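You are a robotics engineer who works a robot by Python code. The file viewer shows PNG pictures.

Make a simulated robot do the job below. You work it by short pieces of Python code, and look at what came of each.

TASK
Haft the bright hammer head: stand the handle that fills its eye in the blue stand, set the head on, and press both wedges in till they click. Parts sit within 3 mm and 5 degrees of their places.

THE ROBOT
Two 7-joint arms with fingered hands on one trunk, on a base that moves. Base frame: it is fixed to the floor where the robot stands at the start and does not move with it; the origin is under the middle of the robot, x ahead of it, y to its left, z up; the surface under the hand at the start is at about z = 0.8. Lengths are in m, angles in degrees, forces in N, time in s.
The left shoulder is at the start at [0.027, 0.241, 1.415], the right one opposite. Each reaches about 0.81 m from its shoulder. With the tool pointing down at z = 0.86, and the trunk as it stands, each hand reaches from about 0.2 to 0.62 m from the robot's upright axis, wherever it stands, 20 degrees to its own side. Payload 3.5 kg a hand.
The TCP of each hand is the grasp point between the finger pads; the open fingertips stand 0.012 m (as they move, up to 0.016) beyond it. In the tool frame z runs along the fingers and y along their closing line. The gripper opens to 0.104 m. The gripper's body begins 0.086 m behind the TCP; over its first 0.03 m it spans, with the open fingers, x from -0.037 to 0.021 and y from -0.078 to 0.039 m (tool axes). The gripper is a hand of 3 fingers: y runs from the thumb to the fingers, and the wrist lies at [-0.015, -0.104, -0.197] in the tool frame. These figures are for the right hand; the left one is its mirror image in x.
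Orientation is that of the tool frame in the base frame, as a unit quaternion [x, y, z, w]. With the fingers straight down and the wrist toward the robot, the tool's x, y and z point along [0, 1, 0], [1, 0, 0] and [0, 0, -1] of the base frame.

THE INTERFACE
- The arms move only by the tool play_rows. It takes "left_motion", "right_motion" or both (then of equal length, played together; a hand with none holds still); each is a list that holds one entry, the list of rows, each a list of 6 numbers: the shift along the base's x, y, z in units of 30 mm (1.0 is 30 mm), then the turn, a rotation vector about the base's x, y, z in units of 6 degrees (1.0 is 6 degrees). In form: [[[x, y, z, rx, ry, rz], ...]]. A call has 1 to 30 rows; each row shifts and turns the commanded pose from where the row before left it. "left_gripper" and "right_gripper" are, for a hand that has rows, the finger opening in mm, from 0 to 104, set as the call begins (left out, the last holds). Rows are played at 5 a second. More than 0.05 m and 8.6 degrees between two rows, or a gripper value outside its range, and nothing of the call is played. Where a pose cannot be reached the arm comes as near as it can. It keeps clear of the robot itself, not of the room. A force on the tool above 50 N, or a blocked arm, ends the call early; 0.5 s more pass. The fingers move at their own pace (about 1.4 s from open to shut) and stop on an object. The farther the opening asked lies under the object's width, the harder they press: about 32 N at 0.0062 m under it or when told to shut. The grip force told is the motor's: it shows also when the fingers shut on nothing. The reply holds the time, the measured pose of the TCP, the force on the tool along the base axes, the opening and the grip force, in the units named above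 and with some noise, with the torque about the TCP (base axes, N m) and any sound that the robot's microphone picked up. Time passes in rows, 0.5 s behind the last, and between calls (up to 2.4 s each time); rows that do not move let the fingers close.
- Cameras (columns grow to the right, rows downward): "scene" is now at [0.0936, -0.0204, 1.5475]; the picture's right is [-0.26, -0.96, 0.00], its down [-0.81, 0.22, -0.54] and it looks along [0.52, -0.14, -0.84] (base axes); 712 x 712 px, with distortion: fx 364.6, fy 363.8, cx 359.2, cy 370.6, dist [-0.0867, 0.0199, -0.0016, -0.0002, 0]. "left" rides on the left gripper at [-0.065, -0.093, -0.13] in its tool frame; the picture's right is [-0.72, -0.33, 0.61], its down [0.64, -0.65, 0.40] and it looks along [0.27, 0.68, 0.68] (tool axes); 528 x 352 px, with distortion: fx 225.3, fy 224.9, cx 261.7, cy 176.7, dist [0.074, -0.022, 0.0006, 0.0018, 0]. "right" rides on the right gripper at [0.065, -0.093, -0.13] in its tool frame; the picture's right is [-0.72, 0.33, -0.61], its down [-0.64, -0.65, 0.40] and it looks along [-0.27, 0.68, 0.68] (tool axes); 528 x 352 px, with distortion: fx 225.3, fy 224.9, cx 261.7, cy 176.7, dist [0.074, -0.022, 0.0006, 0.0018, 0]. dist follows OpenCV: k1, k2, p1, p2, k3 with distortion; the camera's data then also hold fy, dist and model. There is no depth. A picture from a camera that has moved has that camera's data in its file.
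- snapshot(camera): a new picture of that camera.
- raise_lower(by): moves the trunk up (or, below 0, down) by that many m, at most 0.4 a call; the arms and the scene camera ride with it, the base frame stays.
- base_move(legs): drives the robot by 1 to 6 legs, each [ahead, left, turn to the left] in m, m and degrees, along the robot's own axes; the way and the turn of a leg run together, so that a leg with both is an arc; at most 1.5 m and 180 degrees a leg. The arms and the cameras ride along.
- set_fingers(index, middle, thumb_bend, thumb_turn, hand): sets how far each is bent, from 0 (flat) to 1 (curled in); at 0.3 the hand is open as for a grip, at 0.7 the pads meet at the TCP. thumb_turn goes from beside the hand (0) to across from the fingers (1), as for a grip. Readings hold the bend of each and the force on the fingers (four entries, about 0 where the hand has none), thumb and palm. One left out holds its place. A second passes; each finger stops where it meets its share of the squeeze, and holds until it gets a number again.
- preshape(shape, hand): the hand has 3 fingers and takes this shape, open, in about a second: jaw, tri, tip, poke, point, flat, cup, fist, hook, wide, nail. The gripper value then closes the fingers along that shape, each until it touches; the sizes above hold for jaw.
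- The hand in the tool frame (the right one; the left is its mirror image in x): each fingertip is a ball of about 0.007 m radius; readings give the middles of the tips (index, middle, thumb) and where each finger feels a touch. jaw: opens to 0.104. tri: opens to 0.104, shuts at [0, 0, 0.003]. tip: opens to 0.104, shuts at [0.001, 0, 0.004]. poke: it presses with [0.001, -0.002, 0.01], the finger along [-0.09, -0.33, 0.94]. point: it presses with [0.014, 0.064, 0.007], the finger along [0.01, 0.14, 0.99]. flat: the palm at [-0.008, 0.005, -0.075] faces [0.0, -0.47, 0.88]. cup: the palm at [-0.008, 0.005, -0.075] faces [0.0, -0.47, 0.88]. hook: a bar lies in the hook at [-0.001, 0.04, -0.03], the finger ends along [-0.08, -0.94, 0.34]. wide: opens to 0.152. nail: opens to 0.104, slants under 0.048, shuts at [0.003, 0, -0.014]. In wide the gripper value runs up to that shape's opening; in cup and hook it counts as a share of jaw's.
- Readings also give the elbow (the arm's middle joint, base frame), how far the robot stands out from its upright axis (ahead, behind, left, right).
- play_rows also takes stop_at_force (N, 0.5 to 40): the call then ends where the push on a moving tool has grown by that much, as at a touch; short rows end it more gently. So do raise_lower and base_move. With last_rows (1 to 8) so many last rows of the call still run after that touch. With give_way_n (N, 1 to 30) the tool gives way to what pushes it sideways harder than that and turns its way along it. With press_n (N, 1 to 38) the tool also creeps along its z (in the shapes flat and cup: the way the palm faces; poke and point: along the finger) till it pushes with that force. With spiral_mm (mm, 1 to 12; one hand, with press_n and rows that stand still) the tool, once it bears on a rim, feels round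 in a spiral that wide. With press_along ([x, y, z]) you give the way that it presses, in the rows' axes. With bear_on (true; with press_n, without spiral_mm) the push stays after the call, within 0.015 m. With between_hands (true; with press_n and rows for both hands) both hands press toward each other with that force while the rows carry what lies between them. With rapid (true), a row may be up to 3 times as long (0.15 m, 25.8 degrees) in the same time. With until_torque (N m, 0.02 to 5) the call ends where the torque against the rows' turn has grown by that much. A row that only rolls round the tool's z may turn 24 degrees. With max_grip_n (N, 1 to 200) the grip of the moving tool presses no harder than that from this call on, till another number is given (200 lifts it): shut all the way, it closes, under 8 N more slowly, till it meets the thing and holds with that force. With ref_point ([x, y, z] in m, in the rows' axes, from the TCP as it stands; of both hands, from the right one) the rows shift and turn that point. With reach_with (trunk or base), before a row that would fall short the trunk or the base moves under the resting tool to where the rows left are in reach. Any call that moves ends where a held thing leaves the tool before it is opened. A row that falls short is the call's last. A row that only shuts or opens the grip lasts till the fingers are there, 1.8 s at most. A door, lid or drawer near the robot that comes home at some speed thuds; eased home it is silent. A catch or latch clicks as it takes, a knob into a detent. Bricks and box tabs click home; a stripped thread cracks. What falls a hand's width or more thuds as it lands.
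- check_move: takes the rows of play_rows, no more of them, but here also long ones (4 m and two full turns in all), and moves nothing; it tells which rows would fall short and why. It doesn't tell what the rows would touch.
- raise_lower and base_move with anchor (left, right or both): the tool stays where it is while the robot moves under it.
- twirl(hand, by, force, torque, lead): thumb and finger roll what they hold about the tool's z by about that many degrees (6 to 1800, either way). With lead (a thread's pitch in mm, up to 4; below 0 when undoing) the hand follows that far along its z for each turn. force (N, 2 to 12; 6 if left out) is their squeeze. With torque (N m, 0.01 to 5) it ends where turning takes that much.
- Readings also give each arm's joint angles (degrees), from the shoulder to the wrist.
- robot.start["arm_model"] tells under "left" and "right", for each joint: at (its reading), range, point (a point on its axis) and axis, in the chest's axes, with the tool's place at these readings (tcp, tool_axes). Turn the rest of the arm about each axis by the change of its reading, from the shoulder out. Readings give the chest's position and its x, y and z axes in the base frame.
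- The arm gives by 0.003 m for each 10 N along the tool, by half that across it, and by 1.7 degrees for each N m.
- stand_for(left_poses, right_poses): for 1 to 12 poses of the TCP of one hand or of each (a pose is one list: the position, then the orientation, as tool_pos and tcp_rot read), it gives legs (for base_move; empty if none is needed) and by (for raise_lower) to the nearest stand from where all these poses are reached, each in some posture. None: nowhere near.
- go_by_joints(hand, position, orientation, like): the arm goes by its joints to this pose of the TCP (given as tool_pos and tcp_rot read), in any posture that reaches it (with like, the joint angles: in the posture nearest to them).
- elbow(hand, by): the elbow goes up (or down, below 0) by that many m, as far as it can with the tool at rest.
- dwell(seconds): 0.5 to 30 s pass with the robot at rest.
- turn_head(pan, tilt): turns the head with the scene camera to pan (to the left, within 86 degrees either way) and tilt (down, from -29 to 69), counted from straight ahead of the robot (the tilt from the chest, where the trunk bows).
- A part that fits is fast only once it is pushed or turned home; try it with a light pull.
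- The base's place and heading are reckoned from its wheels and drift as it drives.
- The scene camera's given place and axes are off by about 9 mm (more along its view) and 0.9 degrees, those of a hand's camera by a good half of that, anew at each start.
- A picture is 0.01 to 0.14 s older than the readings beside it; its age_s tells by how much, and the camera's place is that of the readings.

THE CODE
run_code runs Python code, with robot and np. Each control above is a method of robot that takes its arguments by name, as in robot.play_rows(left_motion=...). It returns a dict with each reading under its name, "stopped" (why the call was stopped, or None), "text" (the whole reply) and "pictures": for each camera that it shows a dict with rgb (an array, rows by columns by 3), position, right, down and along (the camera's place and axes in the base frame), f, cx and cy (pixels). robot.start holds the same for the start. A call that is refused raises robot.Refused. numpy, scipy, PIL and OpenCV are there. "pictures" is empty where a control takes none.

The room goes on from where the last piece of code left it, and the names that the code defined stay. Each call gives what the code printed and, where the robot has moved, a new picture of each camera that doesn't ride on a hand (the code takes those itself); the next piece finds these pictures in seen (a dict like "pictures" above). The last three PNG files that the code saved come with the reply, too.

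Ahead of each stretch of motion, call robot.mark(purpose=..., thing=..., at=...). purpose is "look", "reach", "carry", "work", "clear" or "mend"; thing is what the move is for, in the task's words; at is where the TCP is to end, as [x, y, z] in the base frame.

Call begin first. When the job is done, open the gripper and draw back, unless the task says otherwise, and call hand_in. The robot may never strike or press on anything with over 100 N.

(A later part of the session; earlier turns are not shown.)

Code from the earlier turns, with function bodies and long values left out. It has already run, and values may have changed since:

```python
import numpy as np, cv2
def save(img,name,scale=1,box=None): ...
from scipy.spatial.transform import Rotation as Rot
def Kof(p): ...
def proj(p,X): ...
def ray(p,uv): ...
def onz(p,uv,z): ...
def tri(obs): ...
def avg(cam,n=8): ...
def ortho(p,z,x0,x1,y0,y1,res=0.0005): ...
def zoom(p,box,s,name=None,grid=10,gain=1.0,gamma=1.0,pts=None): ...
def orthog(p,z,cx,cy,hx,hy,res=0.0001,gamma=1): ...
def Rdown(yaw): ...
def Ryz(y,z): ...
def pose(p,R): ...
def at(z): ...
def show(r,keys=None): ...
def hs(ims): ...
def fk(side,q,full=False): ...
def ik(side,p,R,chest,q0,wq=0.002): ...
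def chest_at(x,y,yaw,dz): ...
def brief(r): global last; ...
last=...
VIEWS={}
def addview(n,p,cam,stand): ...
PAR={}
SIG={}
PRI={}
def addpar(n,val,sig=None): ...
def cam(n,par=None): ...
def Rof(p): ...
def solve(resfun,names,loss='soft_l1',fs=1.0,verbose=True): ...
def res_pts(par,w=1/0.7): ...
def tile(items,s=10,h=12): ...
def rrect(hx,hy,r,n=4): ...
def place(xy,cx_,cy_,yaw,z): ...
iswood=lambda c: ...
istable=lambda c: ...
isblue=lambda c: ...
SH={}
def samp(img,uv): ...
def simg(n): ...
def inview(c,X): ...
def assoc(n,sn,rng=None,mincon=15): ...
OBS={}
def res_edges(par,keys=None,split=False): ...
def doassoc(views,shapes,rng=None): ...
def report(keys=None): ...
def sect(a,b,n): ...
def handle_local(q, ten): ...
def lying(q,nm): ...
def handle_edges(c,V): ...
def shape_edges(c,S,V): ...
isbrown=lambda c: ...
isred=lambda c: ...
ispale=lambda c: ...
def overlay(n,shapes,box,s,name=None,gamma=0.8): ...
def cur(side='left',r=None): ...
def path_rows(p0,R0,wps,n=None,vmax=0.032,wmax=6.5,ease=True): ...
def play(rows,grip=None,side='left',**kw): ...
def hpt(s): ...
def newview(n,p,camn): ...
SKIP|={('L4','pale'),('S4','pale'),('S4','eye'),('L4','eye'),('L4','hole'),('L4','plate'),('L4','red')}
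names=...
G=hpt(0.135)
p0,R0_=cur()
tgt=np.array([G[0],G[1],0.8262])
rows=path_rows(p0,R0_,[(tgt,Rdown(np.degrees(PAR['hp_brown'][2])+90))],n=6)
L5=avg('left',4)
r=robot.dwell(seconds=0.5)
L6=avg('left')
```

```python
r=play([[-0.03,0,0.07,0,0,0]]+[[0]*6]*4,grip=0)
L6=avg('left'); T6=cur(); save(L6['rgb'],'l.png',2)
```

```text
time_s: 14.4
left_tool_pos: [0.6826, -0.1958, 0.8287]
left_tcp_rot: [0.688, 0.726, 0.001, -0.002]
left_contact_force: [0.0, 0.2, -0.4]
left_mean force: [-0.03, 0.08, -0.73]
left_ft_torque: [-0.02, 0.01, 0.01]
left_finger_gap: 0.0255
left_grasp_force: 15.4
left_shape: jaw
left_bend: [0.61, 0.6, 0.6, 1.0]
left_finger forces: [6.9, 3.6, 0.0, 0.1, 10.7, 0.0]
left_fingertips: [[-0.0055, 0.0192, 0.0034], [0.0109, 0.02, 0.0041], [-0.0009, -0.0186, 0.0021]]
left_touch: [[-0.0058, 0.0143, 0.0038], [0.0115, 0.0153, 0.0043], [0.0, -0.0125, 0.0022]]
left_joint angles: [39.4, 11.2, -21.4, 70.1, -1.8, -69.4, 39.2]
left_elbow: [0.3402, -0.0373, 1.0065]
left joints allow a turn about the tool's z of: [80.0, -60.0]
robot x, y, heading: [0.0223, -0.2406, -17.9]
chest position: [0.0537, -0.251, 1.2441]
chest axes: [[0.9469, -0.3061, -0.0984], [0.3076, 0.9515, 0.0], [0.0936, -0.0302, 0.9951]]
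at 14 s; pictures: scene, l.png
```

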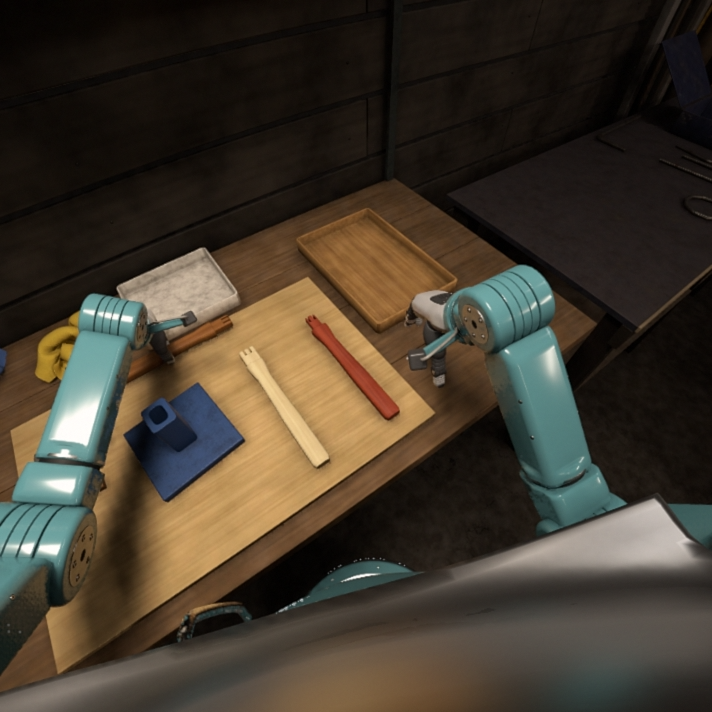

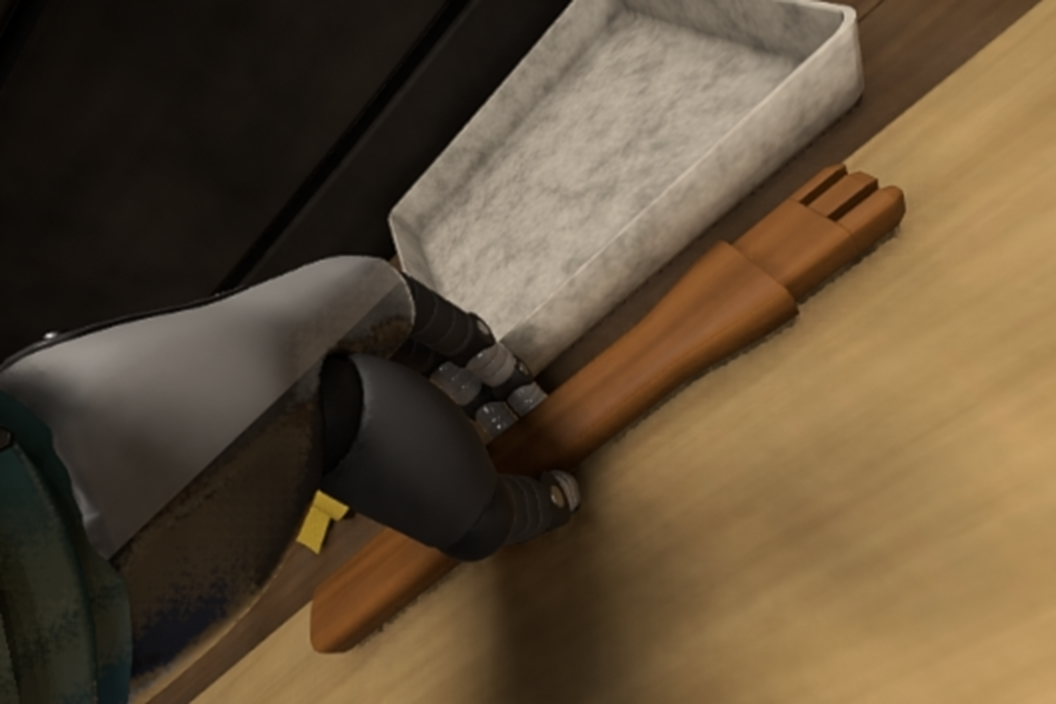

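```python
newview('L5',L5,'left'); SKIP|={('L5',k) for k in ('pale','eye','hole','plate','red')}
PRI['zb'][:]=0.8149; SIG['zb']=np.array([0.0006])
for it in range(2):
    doassoc(['L5'],['board','brown'])
    sd=solve(res_edges,names+['v_'+n for n in VIEWS])
for k in ['m_scene','m_left','m_right','zb','stand','plate','hole','head','eye','hp_brown','ha','hb','hL']: print(k,PAR[k],sd[k])
def standframe():
    x,y,ps=PAR['stand']; return np.array([x,y,0]),np.array([np.cos(ps),np.sin(ps),0]),np.array([-np.sin(ps),np.cos(ps),0])
H,u,v=standframe(); Rup=Ryz(u,-v)
p0,R0_=cur()
def slerp(A,B,t): return Rot.from_rotvec(t*Rot.from_matrix(B@A.T).as_rotvec()).as_matrix()@A
hov=H+[0,0,PAR['hole'][3]+0.135+0.022]+0.003*v
wps=[(p0+[-0.004,0,0.05],R0_),([0.625,-0.19,1.0],slerp(R0_,Rup,0.38)),([0.535,-0.172,1.07],slerp(R0_,Rup,0.83)),(hov,Rup)]
rows=path_rows(p0,R0_,wps,vmax=0.026,wmax=6)
print(len(rows),hov); print(robot.check_move(left_motion=[rows])['text'])
down=[[0,0,-1,0,0,0]]*4
print(robot.check_move(left_motion=[rows+down])['text'])
```

```text
m_scene [-0.0015 -0.0004  0.0026  0.0031  0.0223 -0.0039] [0.0017 0.0018 0.0017 0.0013 0.0019 0.0024]
m_left [-0.0005 -0.0022 -0.0038  0.0026 -0.0055  0.0052] [0.0015 0.0015 0.0015 0.0019 0.0017 0.002 ]
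m_right [-0.001   0.0017 -0.007  -0.0062 -0.001  -0.0008] [0.0016 0.0018 0.0016 0.0022 0.0017 0.002 ]
zb [0.8148] [0.0006]
stand [ 0.495  -0.1664  0.1909] [0.0017 0.0015 0.0032]
plate [0.0744 0.0139] [0.0002 0.0006]
hole [0.0156 0.0115 0.0081 0.9092] [0.0002 0.0001 0.0006 0.0007]
head [0.5718 0.0014 1.6337] [0.0016 0.0016 0.0294]
eye [0.0132 0.0077 0.8518] [0.0002 0.0002 0.0009]
hp_brown [ 0.6741 -0.0616 -1.5183  0.8242] [0.0017 0.0017 0.0028 0.0008]
ha [0.0116 0.0151 0.0151 0.0149 0.0128 0.0129 0.0145 0.0166 0.0161] [0.0005 0.0002 0.0002 0.0003 0.0003 0.0004 0.0004 0.0005 0.0006]
hb [0.0076 0.0099 0.0114 0.0107 0.0101 0.0091 0.0094 0.0111 0.0109] [0.0007 0.0009 0.0008 0.0008 0.0007 0.0008 0.001  0.001  0.0012]
hL [0.2683 0.2339] [0.0007 0.002 ]
20 [ 0.4945 -0.1635  1.0662]
every row is in reach
left fingertips at the last pose, as now bent (base frame): [[0.513, -0.164, 1.073], [0.514, -0.164, 1.056], [0.476, -0.169, 1.067]]
every row is in reach
left fingertips at the last pose, as now bent (base frame): [[0.513, -0.164, 0.953], [0.514, -0.164, 0.936], [0.476, -0.169, 0.947]]
at 14 s; pictures: scene
```

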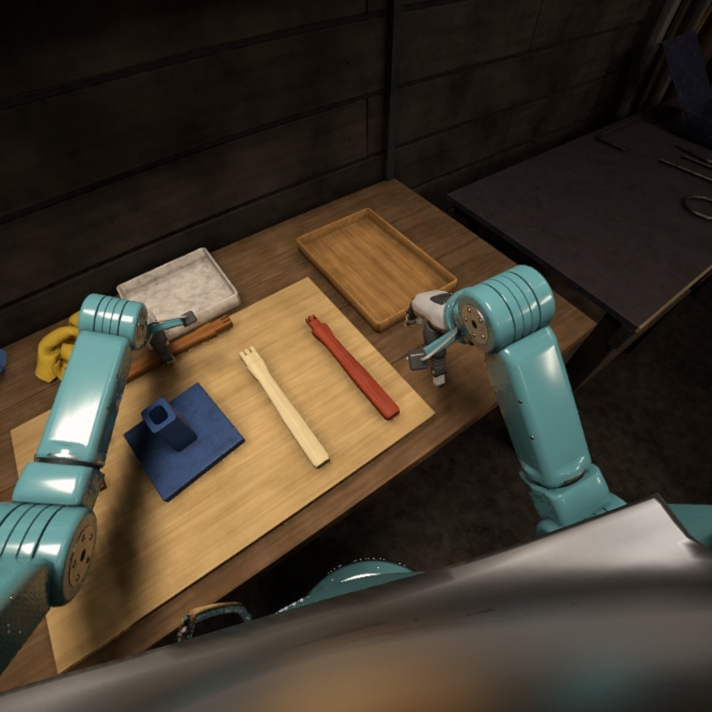

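```python
robot.mark(purpose='carry',thing='brown handle',at=[float(hov[0]),float(hov[1]),0.964])
r=play(rows)
L7=avg('left');S7=avg('scene');R7=avg('right',4); T7=cur()
save(L7['rgb'],'l.png',2); zoom(S7,(40,280,280,520),4,'a.png',grid=20)
```

```text
time_s: 15.9
left_tool_pos: [0.6739, -0.1998, 0.8951]
left_tcp_rot: [0.684, 0.729, -0.007, 0.012]
left_contact_force: [0.1, -0.7, 0.6]
left_ft_torque: [0.02, 0.01, -0.06]
left_finger_gap: 0.0066
left_grasp_force: 0.1
left_shape: jaw
left_bend: [0.68, 0.67, 0.68, 1.0]
left_finger forces: [0.1, 0.1, 0.0, 0.0, 0.1, 0.0]
left_fingertips: [[-0.0064, 0.0113, 0.0045], [0.0106, 0.0107, 0.0043], [-0.0003, -0.0099, 0.0028]]
left_joint angles: [40.6, 12.9, -20.1, 82.2, 1.0, -81.0, 38.4]
left_elbow: [0.3482, -0.0305, 1.0155]
left joints allow a turn about the tool's z of: [100.0, -70.0]
robot x, y, heading: [0.0224, -0.2406, -17.9]
chest position: [0.0537, -0.2515, 1.2443]
chest axes: [[0.9469, -0.3061, -0.0987], [0.3076, 0.9515, 0.0003], [0.0938, -0.0307, 0.9951]]
stopped in row 6 (left hand): the held thing left the tool; the commanded pose is now the measured one
at 16 s; pictures: scene, l.png, a.png
```

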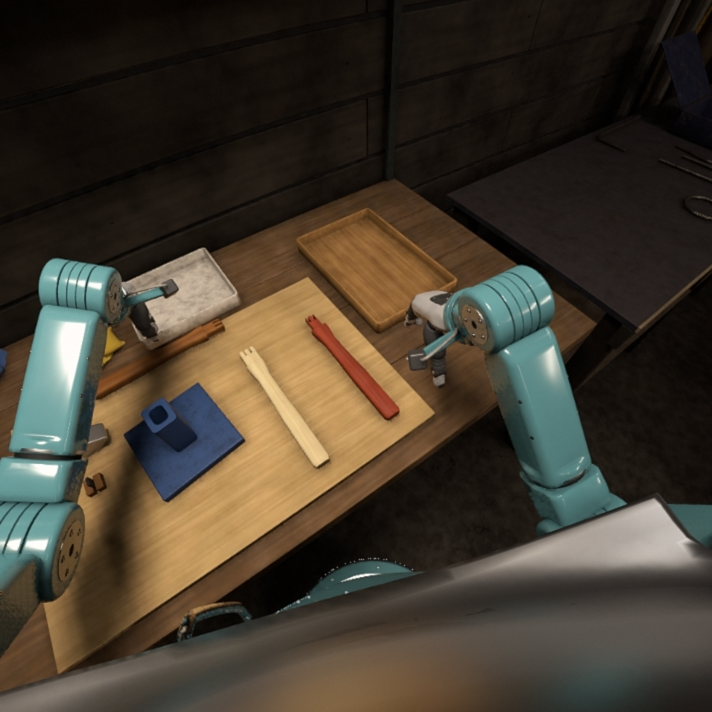

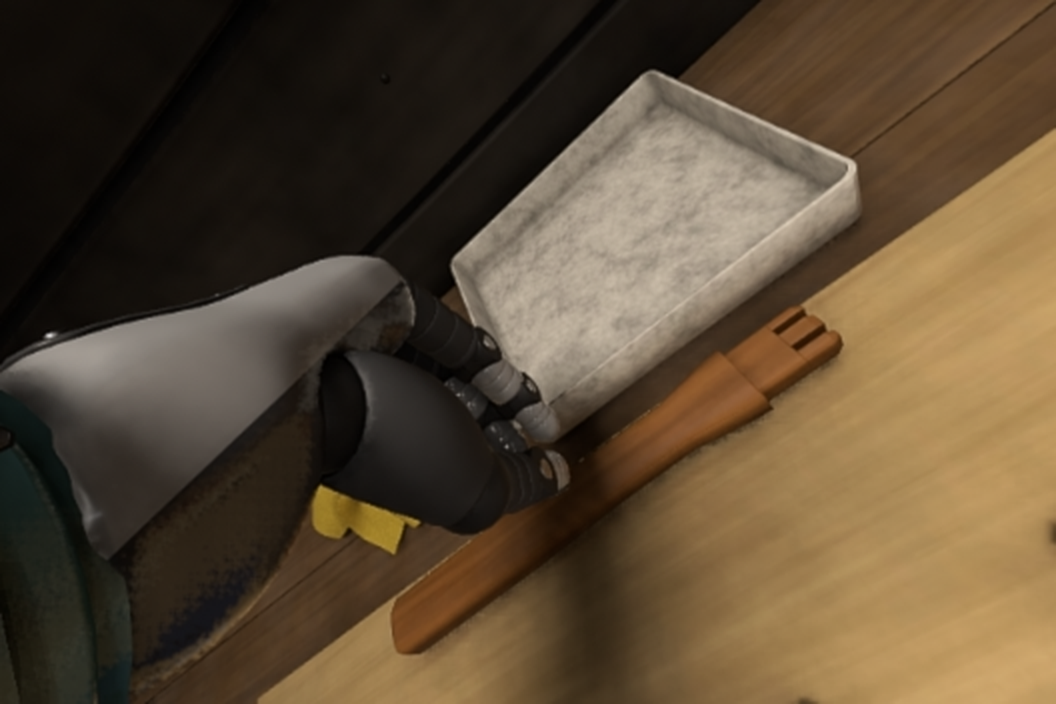

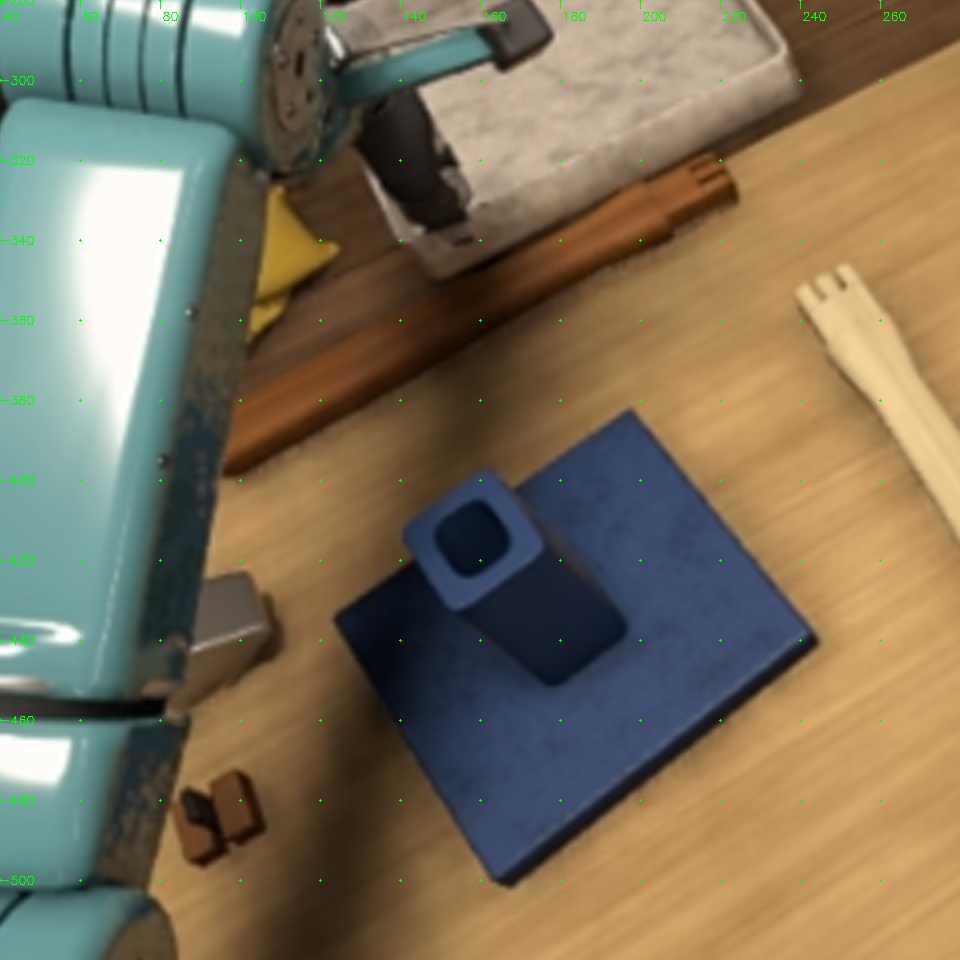

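```python
newview('L7',L7,'left'); newview('S7',S7,'scene')
SKIP|={(n,k) for n in ('L7','S7') for k in ('pale','eye','brown')}|{('L7',k) for k in ('hole','plate','red')}
c=cam('L7'); print(onz(c,[(410.5,163.5),(202,313)],0.828))
addpar('hp_brown2',PAR['hp_brown']+[-0.003,0.019,0,0]); PAR['ten_brown2']=PAR['ten_brown'].copy()
SH['brown2']=dict(SH['brown'],V=lambda q:lying(q,'brown2'))
for it in range(4):
    doassoc(['L7','S7'],['brown2'],rng=[8,5,None,None][it])
    ks=[k for k in OBS if k[1]=='brown2']; sd=solve(lambda q:res_edges(q,ks),['hp_brown2'])
report(ks); print(PAR['hp_brown2'],sd)
overlay('L7',['brown2','board'],(180,120,440,340),4.5,'l.png');
bx,by,byaw,bhx,bhy=PAR['board']; print('board edge x at y=-0.17',bx+bhx/np.cos(byaw)-np.tan(byaw)*(-0.17-by))
print(last['left_touch'] if 'left_touch' in last else None)
```

```text
[[ 0.6897 -0.3134  0.828 ]
 [ 0.6713 -0.0517  0.828 ]]
('L7', 'brown2') 110 mean 0.04 mad 0.78 | ('S7', 'brown2') 58 mean -0.21 mad 0.63 | 
[ 0.6723 -0.0455 -1.4946  0.8242] {'hp_brown2': array([0.0003, 0.0003, 0.0015, 0.0004])}
board edge x at y=-0.17 0.7036332747443611
None
at 16 s; pictures: l.png
```

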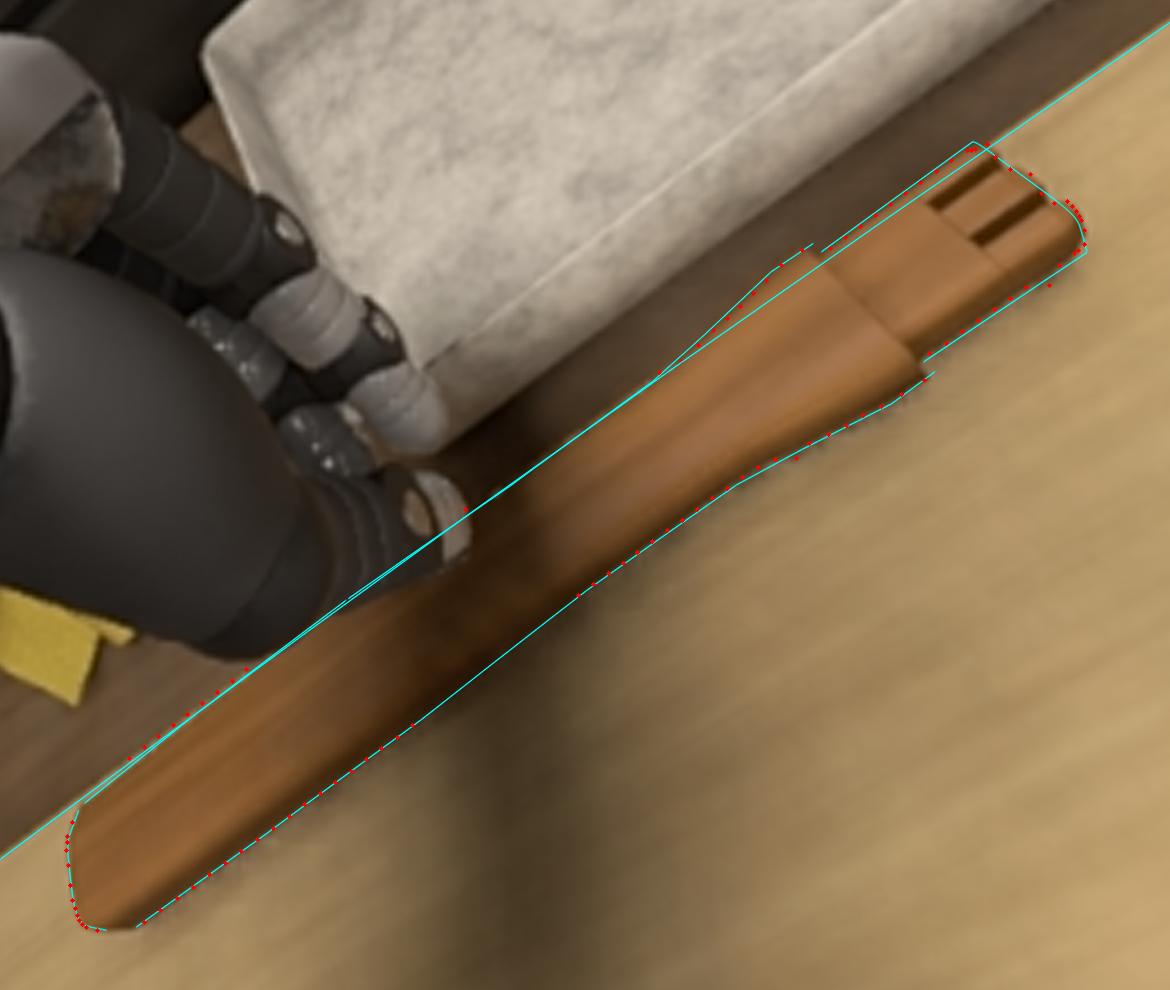

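```python
def hpt(s,k='hp_brown2'):
    x,y,yaw,z=PAR[k]; return np.array([x+s*np.cos(yaw),y+s*np.sin(yaw),z])
SG=0.123; G=hpt(SG); Rg=Rdown(np.degrees(PAR['hp_brown2'][2])+90); p0,R0_=cur()
tgt=np.array([G[0]-0.0008,G[1],0.8275])
rows=path_rows(p0,R0_,[([tgt[0],tgt[1],0.86],Rg),(tgt,Rg)],n=9)
robot.mark(purpose='mend',thing='brown handle',at=list(map(float,tgt)))
r=play(rows,grip=39)
L8=avg('left',4); T8=cur(); save(L8['rgb'],'l.png',2)
```

```text
time_s: 18.2
left_tool_pos: [0.6823, -0.1672, 0.8278]
left_tcp_rot: [0.682, 0.731, 0.002, 0.0]
left_contact_force: [0.2, 0.8, -0.1]
left_ft_torque: [0.03, -0.03, 0.0]
left_finger_gap: 0.0377
left_grasp_force: 0.0
left_shape: jaw
left_bend: [0.55, 0.55, 0.55, 1.0]
left_finger forces: [0.0, 0.0, 0.1, 0.1, 0.0, 0.0]
left_fingertips: [[-0.0059, 0.0267, 0.0044], [0.0111, 0.027, 0.0037], [-0.0004, -0.0282, 0.0029]]
left_joint angles: [37.2, 14.3, -19.7, 73.0, -0.1, -69.5, 38.3]
left_elbow: [0.3334, -0.0234, 1.0079]
left joints allow a turn about the tool's z of: [80.0, -60.0]
robot x, y, heading: [0.0223, -0.2406, -17.9]
chest position: [0.0525, -0.2513, 1.246]
chest axes: [[0.9469, -0.3061, -0.098], [0.3076, 0.9515, 0.0], [0.0932, -0.0301, 0.9952]]
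at 18 s; pictures: scene, l.png
```

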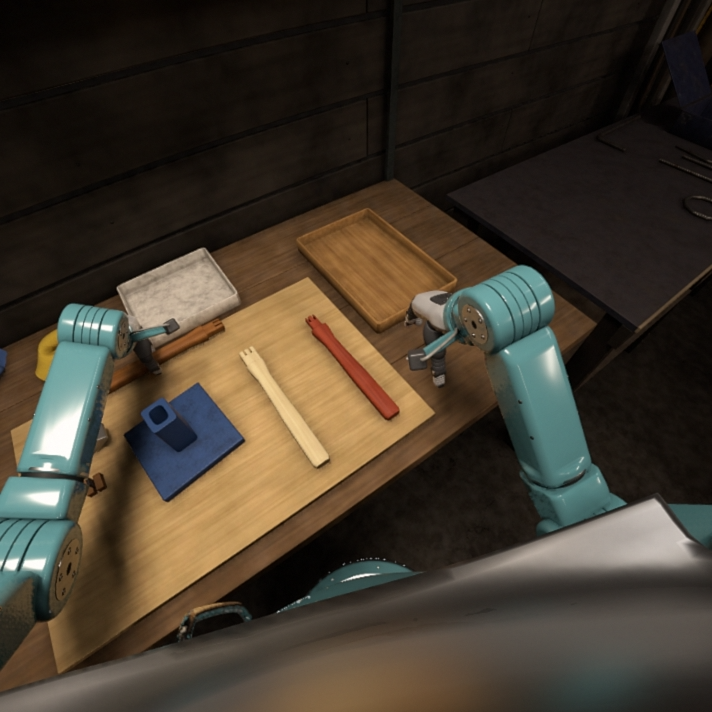

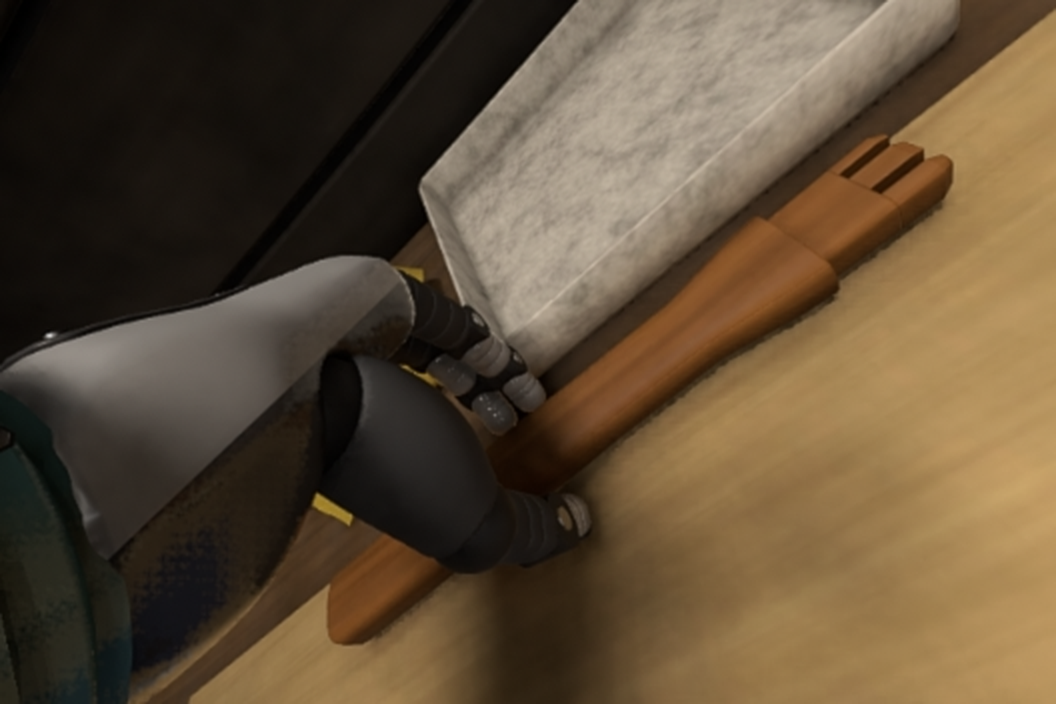

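```python
r=play([[-0.03,0,-0.02,0,0,0]]+[[0]*6]*5,grip=0,max_grip_n=11)
L9=avg('left',4); T9=cur(); save(L9['rgb'],'l.png',2)
```

```text
time_s: 19.5
left_tool_pos: [0.6821, -0.1669, 0.8268]
left_tcp_rot: [0.682, 0.731, 0.002, 0.0]
left_contact_force: [0.4, 1.4, -0.1]
left_mean force: [-0.09, 0.09, 0.46]
left_ft_torque: [0.01, 0.03, 0.03]
left_finger_gap: 0.0245
left_grasp_force: 10.7
left_shape: jaw
left_bend: [0.61, 0.6, 0.61, 1.0]
left_finger forces: [6.0, 3.1, 0.0, 0.1, 9.1, 0.1]
left_fingertips: [[-0.005, 0.0192, 0.0044], [0.0108, 0.0194, 0.004], [-0.0005, -0.0198, 0.003]]
left_touch: [[-0.0055, 0.0138, 0.0051], [0.0109, 0.014, 0.0043], [0.0, -0.0139, 0.0031]]
left_joint angles: [37.0, 14.3, -19.7, 73.2, -0.2, -69.5, 38.3]
left_elbow: [0.3311, -0.0208, 1.0057]
left joints allow a turn about the tool's z of: [80.0, -60.0]
robot x, y, heading: [0.0223, -0.2406, -17.9]
chest position: [0.0525, -0.2513, 1.246]
chest axes: [[0.9469, -0.3061, -0.098], [0.3076, 0.9515, 0.0], [0.0932, -0.0301, 0.9952]]
at 20 s; pictures: scene, l.png
```

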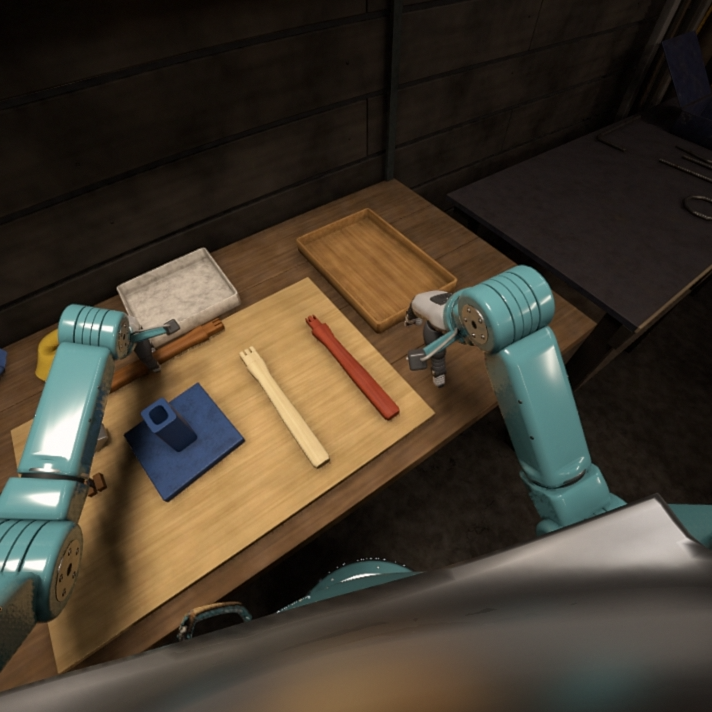

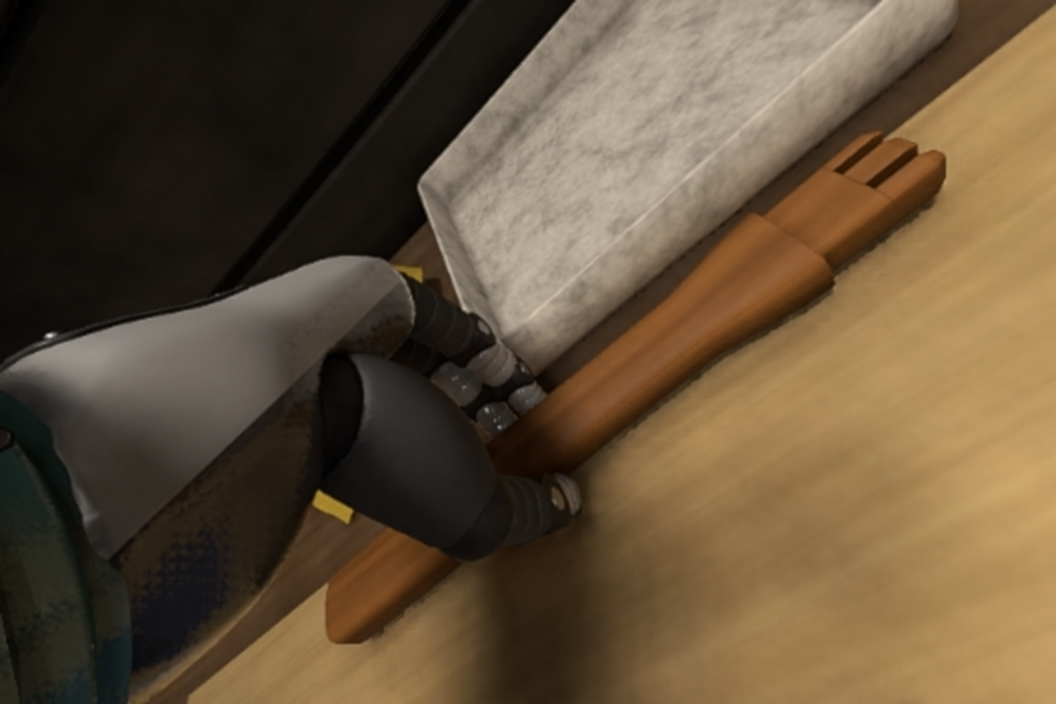

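```python
robot.mark(purpose='carry',thing='brown handle',at=[float(hov[0]),float(hov[1]),0.952])
r=play([[0,0,0.1,0,0,0],[0,0,0.15,0,0,0],[0,0,0.15,0,0,0]]+[[0]*6]*4)
L10=avg('left',4); T10=cur(); save(np.vstack([zoom(p,(150,50,490,330),2,grid=20) for p in (L9,L10)]),'l.png')
```

```text
time_s: 21.0
left_tool_pos: [0.682, -0.1677, 0.8394]
left_tcp_rot: [0.682, 0.731, 0.002, 0.0]
left_contact_force: [-0.2, 1.3, -1.2]
left_mean force: [0.06, 0.31, -0.92]
left_ft_torque: [0.02, 0.02, 0.02]
left_finger_gap: 0.0241
left_grasp_force: 10.8
left_shape: jaw
left_bend: [0.61, 0.6, 0.61, 1.0]
left_finger forces: [5.9, 3.4, 0.0, 0.0, 9.4, 0.0]
left_fingertips: [[-0.005, 0.0192, 0.0044], [0.0099, 0.0201, 0.004], [-0.0005, -0.0198, 0.003]]
left_touch: [[-0.0057, 0.0145, 0.0036], [0.0106, 0.0144, 0.0041], [0.0001, -0.0157, 0.0033]]
left_joint angles: [37.2, 14.4, -19.5, 75.3, 0.1, -71.8, 38.0]
left_elbow: [0.3356, -0.0207, 1.0082]
left joints allow a turn about the tool's z of: [90.0, -60.0]
robot x, y, heading: [0.0223, -0.2406, -17.9]
chest position: [0.0526, -0.2513, 1.246]
chest axes: [[0.9469, -0.3061, -0.0981], [0.3076, 0.9515, 0.0], [0.0933, -0.0301, 0.9952]]
at 21 s; pictures: scene, l.png
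```

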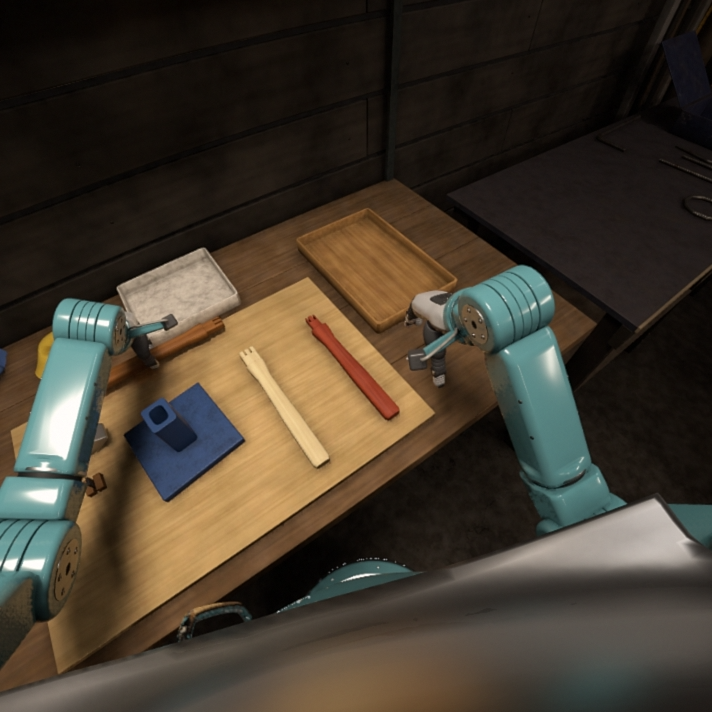

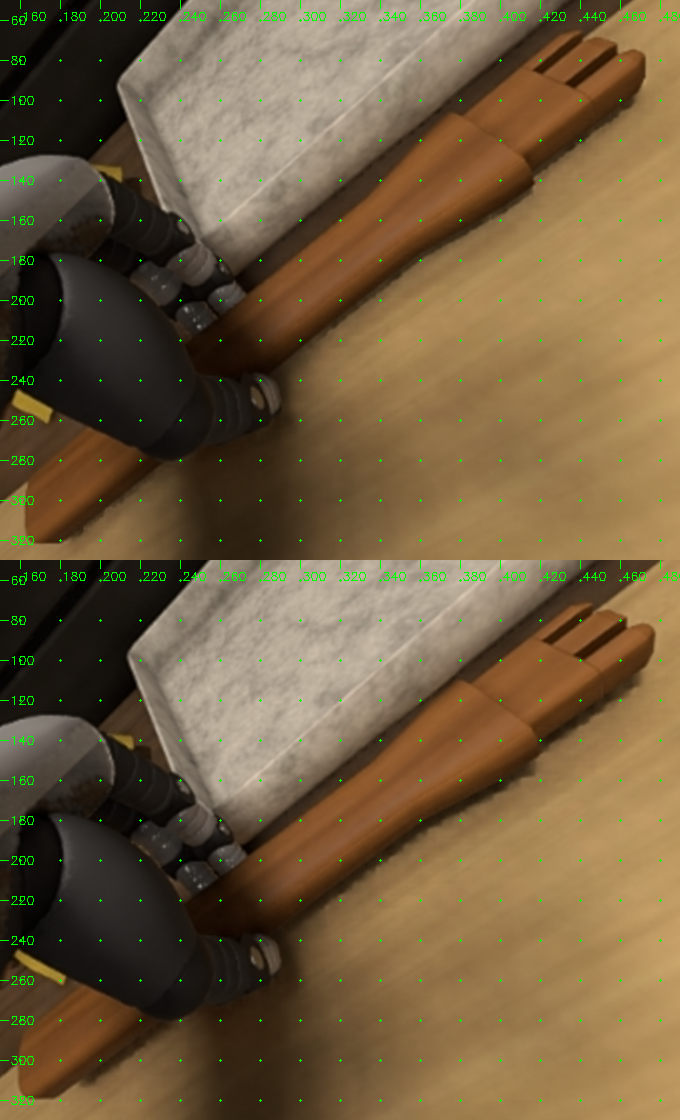

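```python
L11=avg('left',4)
print('change',np.abs(L11['rgb']-L10['rgb'])[60:200,330:480].mean())
newview('L9',L9,'left'); newview('L10',L10,'left'); newview('L11',L11,'left')
TOOL={'L9':T9,'L10':T10,'L11':T10}
M0=np.c_[[0,1.,0],[0,0,-1.],[-1.,0,0]]  # handle wide, thin, along in tool axes
print(np.linalg.det(M0))
def inhand(q,key):
    a=q[key]; Rm=Rot.from_rotvec(a[3:]).as_matrix()@M0
    return a[:3]-Rm[:,2]*SG,Rm
def held_V(q,key,T):
    o,Rm=inhand(q,key); return (handle_local(q,q['ten_brown'])@Rm.T+o)@T[1].T+T[0]
def fit_held(key,views,T,init=None,rngs=(7,4,None,None),out=None):
    addpar(key,[0,0,0.001,0,0,0] if init is None else init,[.004,.0007,.002,.15,.1,.1]); PRI[key][1]=0
    SH[key]=dict(SH['brown'],V=lambda q:held_V(q,key,T))
    if out: SH[key]['out']=out
    for rg in rngs:
        doassoc(views,[key],rng=rg); ks=[k for k in OBS if k[1]==key]; sd=solve(lambda q:res_edges(q,ks),[key])
    report(ks); print(key,PAR[key][:3]*1000,np.degrees(PAR[key][3:]),'sd',sd[key][:3]*1000,np.degrees(sd[key][3:]))
    obs={k:OBS[k] for k in ks}
    return obs
for n in ('L9','L10','L11'): fit_held('ih_'+n,[n],TOOL[n])
overlay('L11',['ih_L11'],(150,50,490,330),3.5,'l.png');
```

```text
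change 0.42762698412698413
1.0
('L9', 'ih_L9') 143 mean -0.02 mad 0.51 | 
ih_L9 [-1.1385 -2.1393  2.2093] [-1.8771 -0.5287 -0.2562] sd [0.5512 0.2199 0.3082] [2.5898 0.3149 0.2076]
('L10', 'ih_L10') 40 mean 0.03 mad 0.27 | 
ih_L10 [0.27   0.0882 3.7555] [ 0.922   0.813  -1.1419] sd [1.3252 0.4892 0.531 ] [2.3897 0.7118 0.5607]
('L11', 'ih_L11') 28 mean 0.12 mad 0.45 | 
ih_L11 [ 1.1967 -0.1427  3.1911] [-1.1175  0.278  -0.8609] sd [1.6904 0.5083 0.8551] [2.9753 0.9853 0.6054]
at 21 s; pictures: l.png
```

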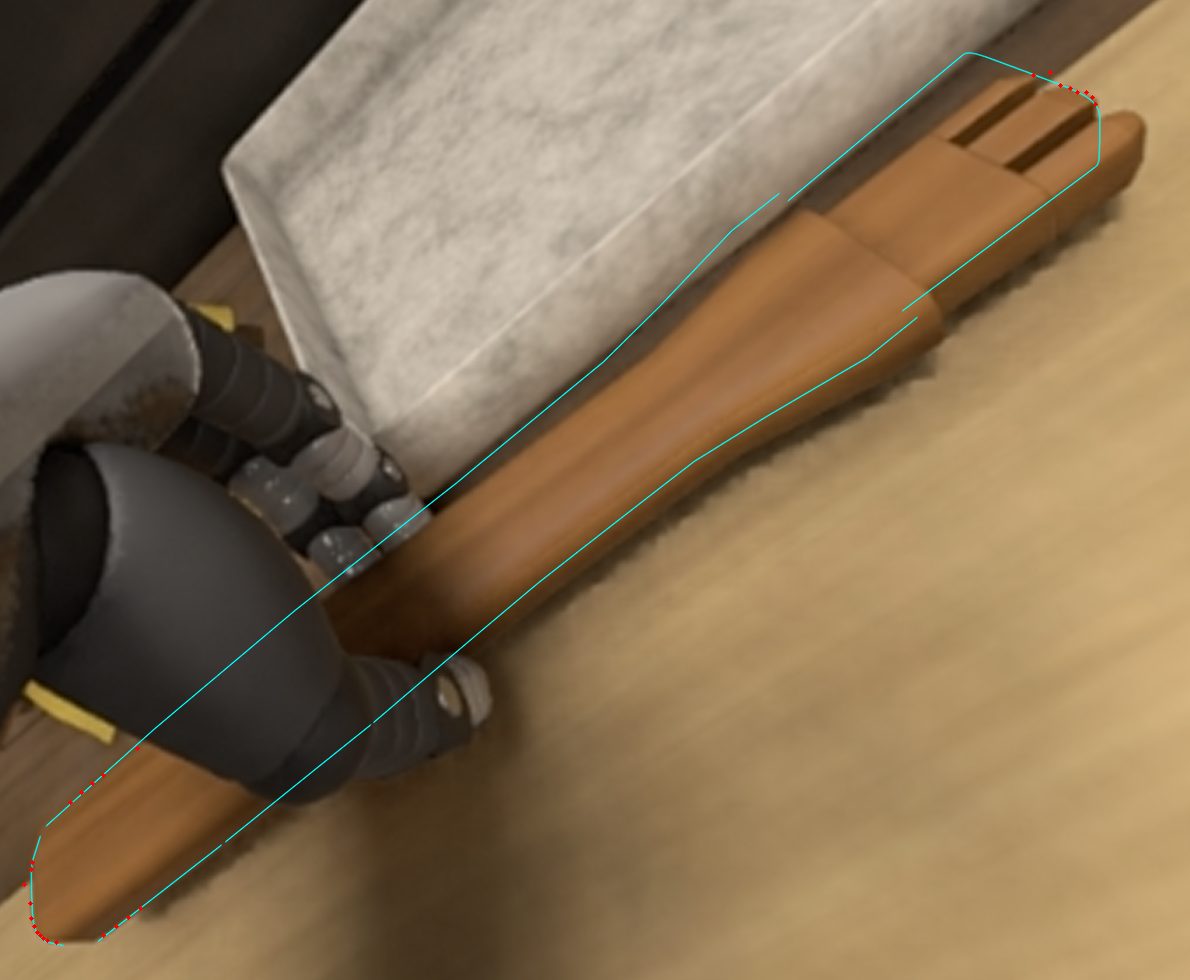

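```python
for k in list(OBS):
    if k[1].startswith('ih_'): del OBS[k]
fit_held('ih_L11',['L11'],T10,init=PAR['ih_L9']+[0,0,0,0,0.015,0.015],rngs=(8,5,None,None))
overlay('L11',['ih_L11'],(150,50,490,330),3.5,'l.png')
p0,R0_=cur()
hov=H+[0,0,PAR['hole'][3]+SG+0.022]+0.002*v
wps=[(p0+[-0.004,0,0.04],R0_),([0.625,-0.168,0.99],slerp(R0_,Rup,0.38)),([0.535,-0.165,1.058],slerp(R0_,Rup,0.83)),(hov,Rup)]
rows=path_rows(p0,R0_,wps,vmax=0.02,wmax=5)
print(len(rows),hov); print(robot.check_move(left_motion=[rows])['text'])
```

```text
('L11', 'ih_L11') 102 mean -0.30 mad 0.54 | 
ih_L11 [ 3.058  -4.3181  2.7293] [-0.9682 -0.6716  2.0698] sd [0.4875 0.2234 0.3114] [2.6919 0.2749 0.2063]
23 [ 0.4947 -0.1644  1.0542]
every row is in reach
left fingertips at the last pose, as now bent (base frame): [[0.513, -0.165, 1.06], [0.514, -0.165, 1.044], [0.475, -0.171, 1.054]]
at 21 s; pictures: scene, l.png
```

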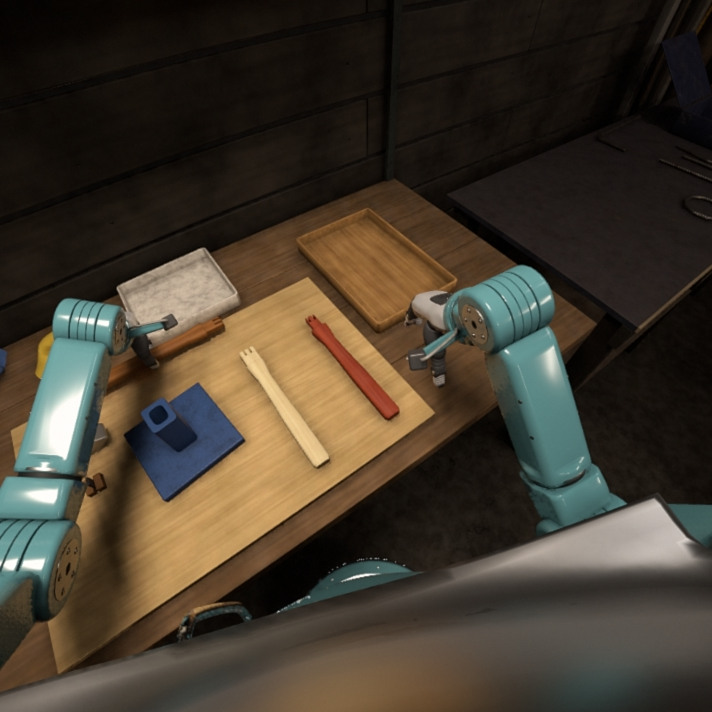

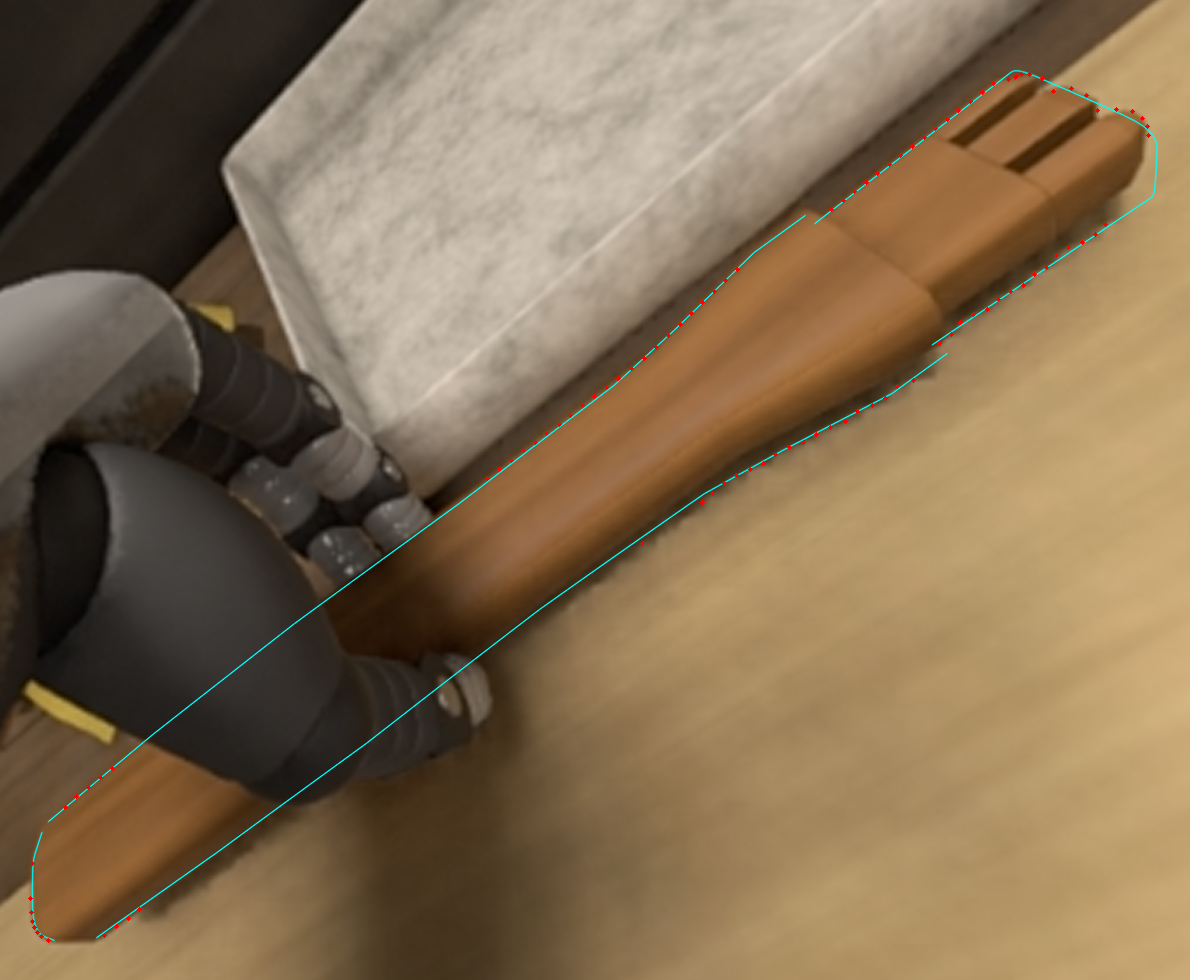

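```python
r=play(rows)
L12=avg('left');S12=avg('scene'); T12=cur()
save(L12['rgb'],'l.png',2); zoom(S12,(20,260,260,500),4,'a.png',grid=20)
```

```text
time_s: 26.1
left_tool_pos: [0.4969, -0.1643, 1.0537]
left_tcp_rot: [0.451, 0.545, -0.451, 0.544]
left_contact_force: [-0.1, 0.2, -0.9]
left_ft_torque: [0.05, 0.01, 0.0]
left_finger_gap: 0.0246
left_grasp_force: 11.0
left_shape: jaw
left_bend: [0.61, 0.61, 0.61, 1.0]
left_finger forces: [7.3, 3.2, 0.0, 0.0, 10.4, 0.0]
left_fingertips: [[-0.005, 0.0192, 0.0044], [0.0097, 0.0191, 0.0044], [-0.0005, -0.0198, 0.003]]
left_touch: [[-0.0057, 0.0139, 0.0041], [0.0107, 0.0141, 0.0043], [0.0004, -0.0149, 0.0029]]
left_joint angles: [-15.5, 13.3, 15.7, 130.4, 73.6, -34.5, 40.8]
left_elbow: [0.0943, 0.0701, 0.9607]
left joints allow a turn about the tool's z of: [0.0, -130.0]
robot x, y, heading: [0.0223, -0.2406, -17.9]
chest position: [0.0527, -0.2515, 1.246]
chest axes: [[0.9469, -0.3061, -0.0982], [0.3076, 0.9515, 0.0001], [0.0934, -0.0303, 0.9952]]
at 26 s; pictures: scene, l.png, a.png
```

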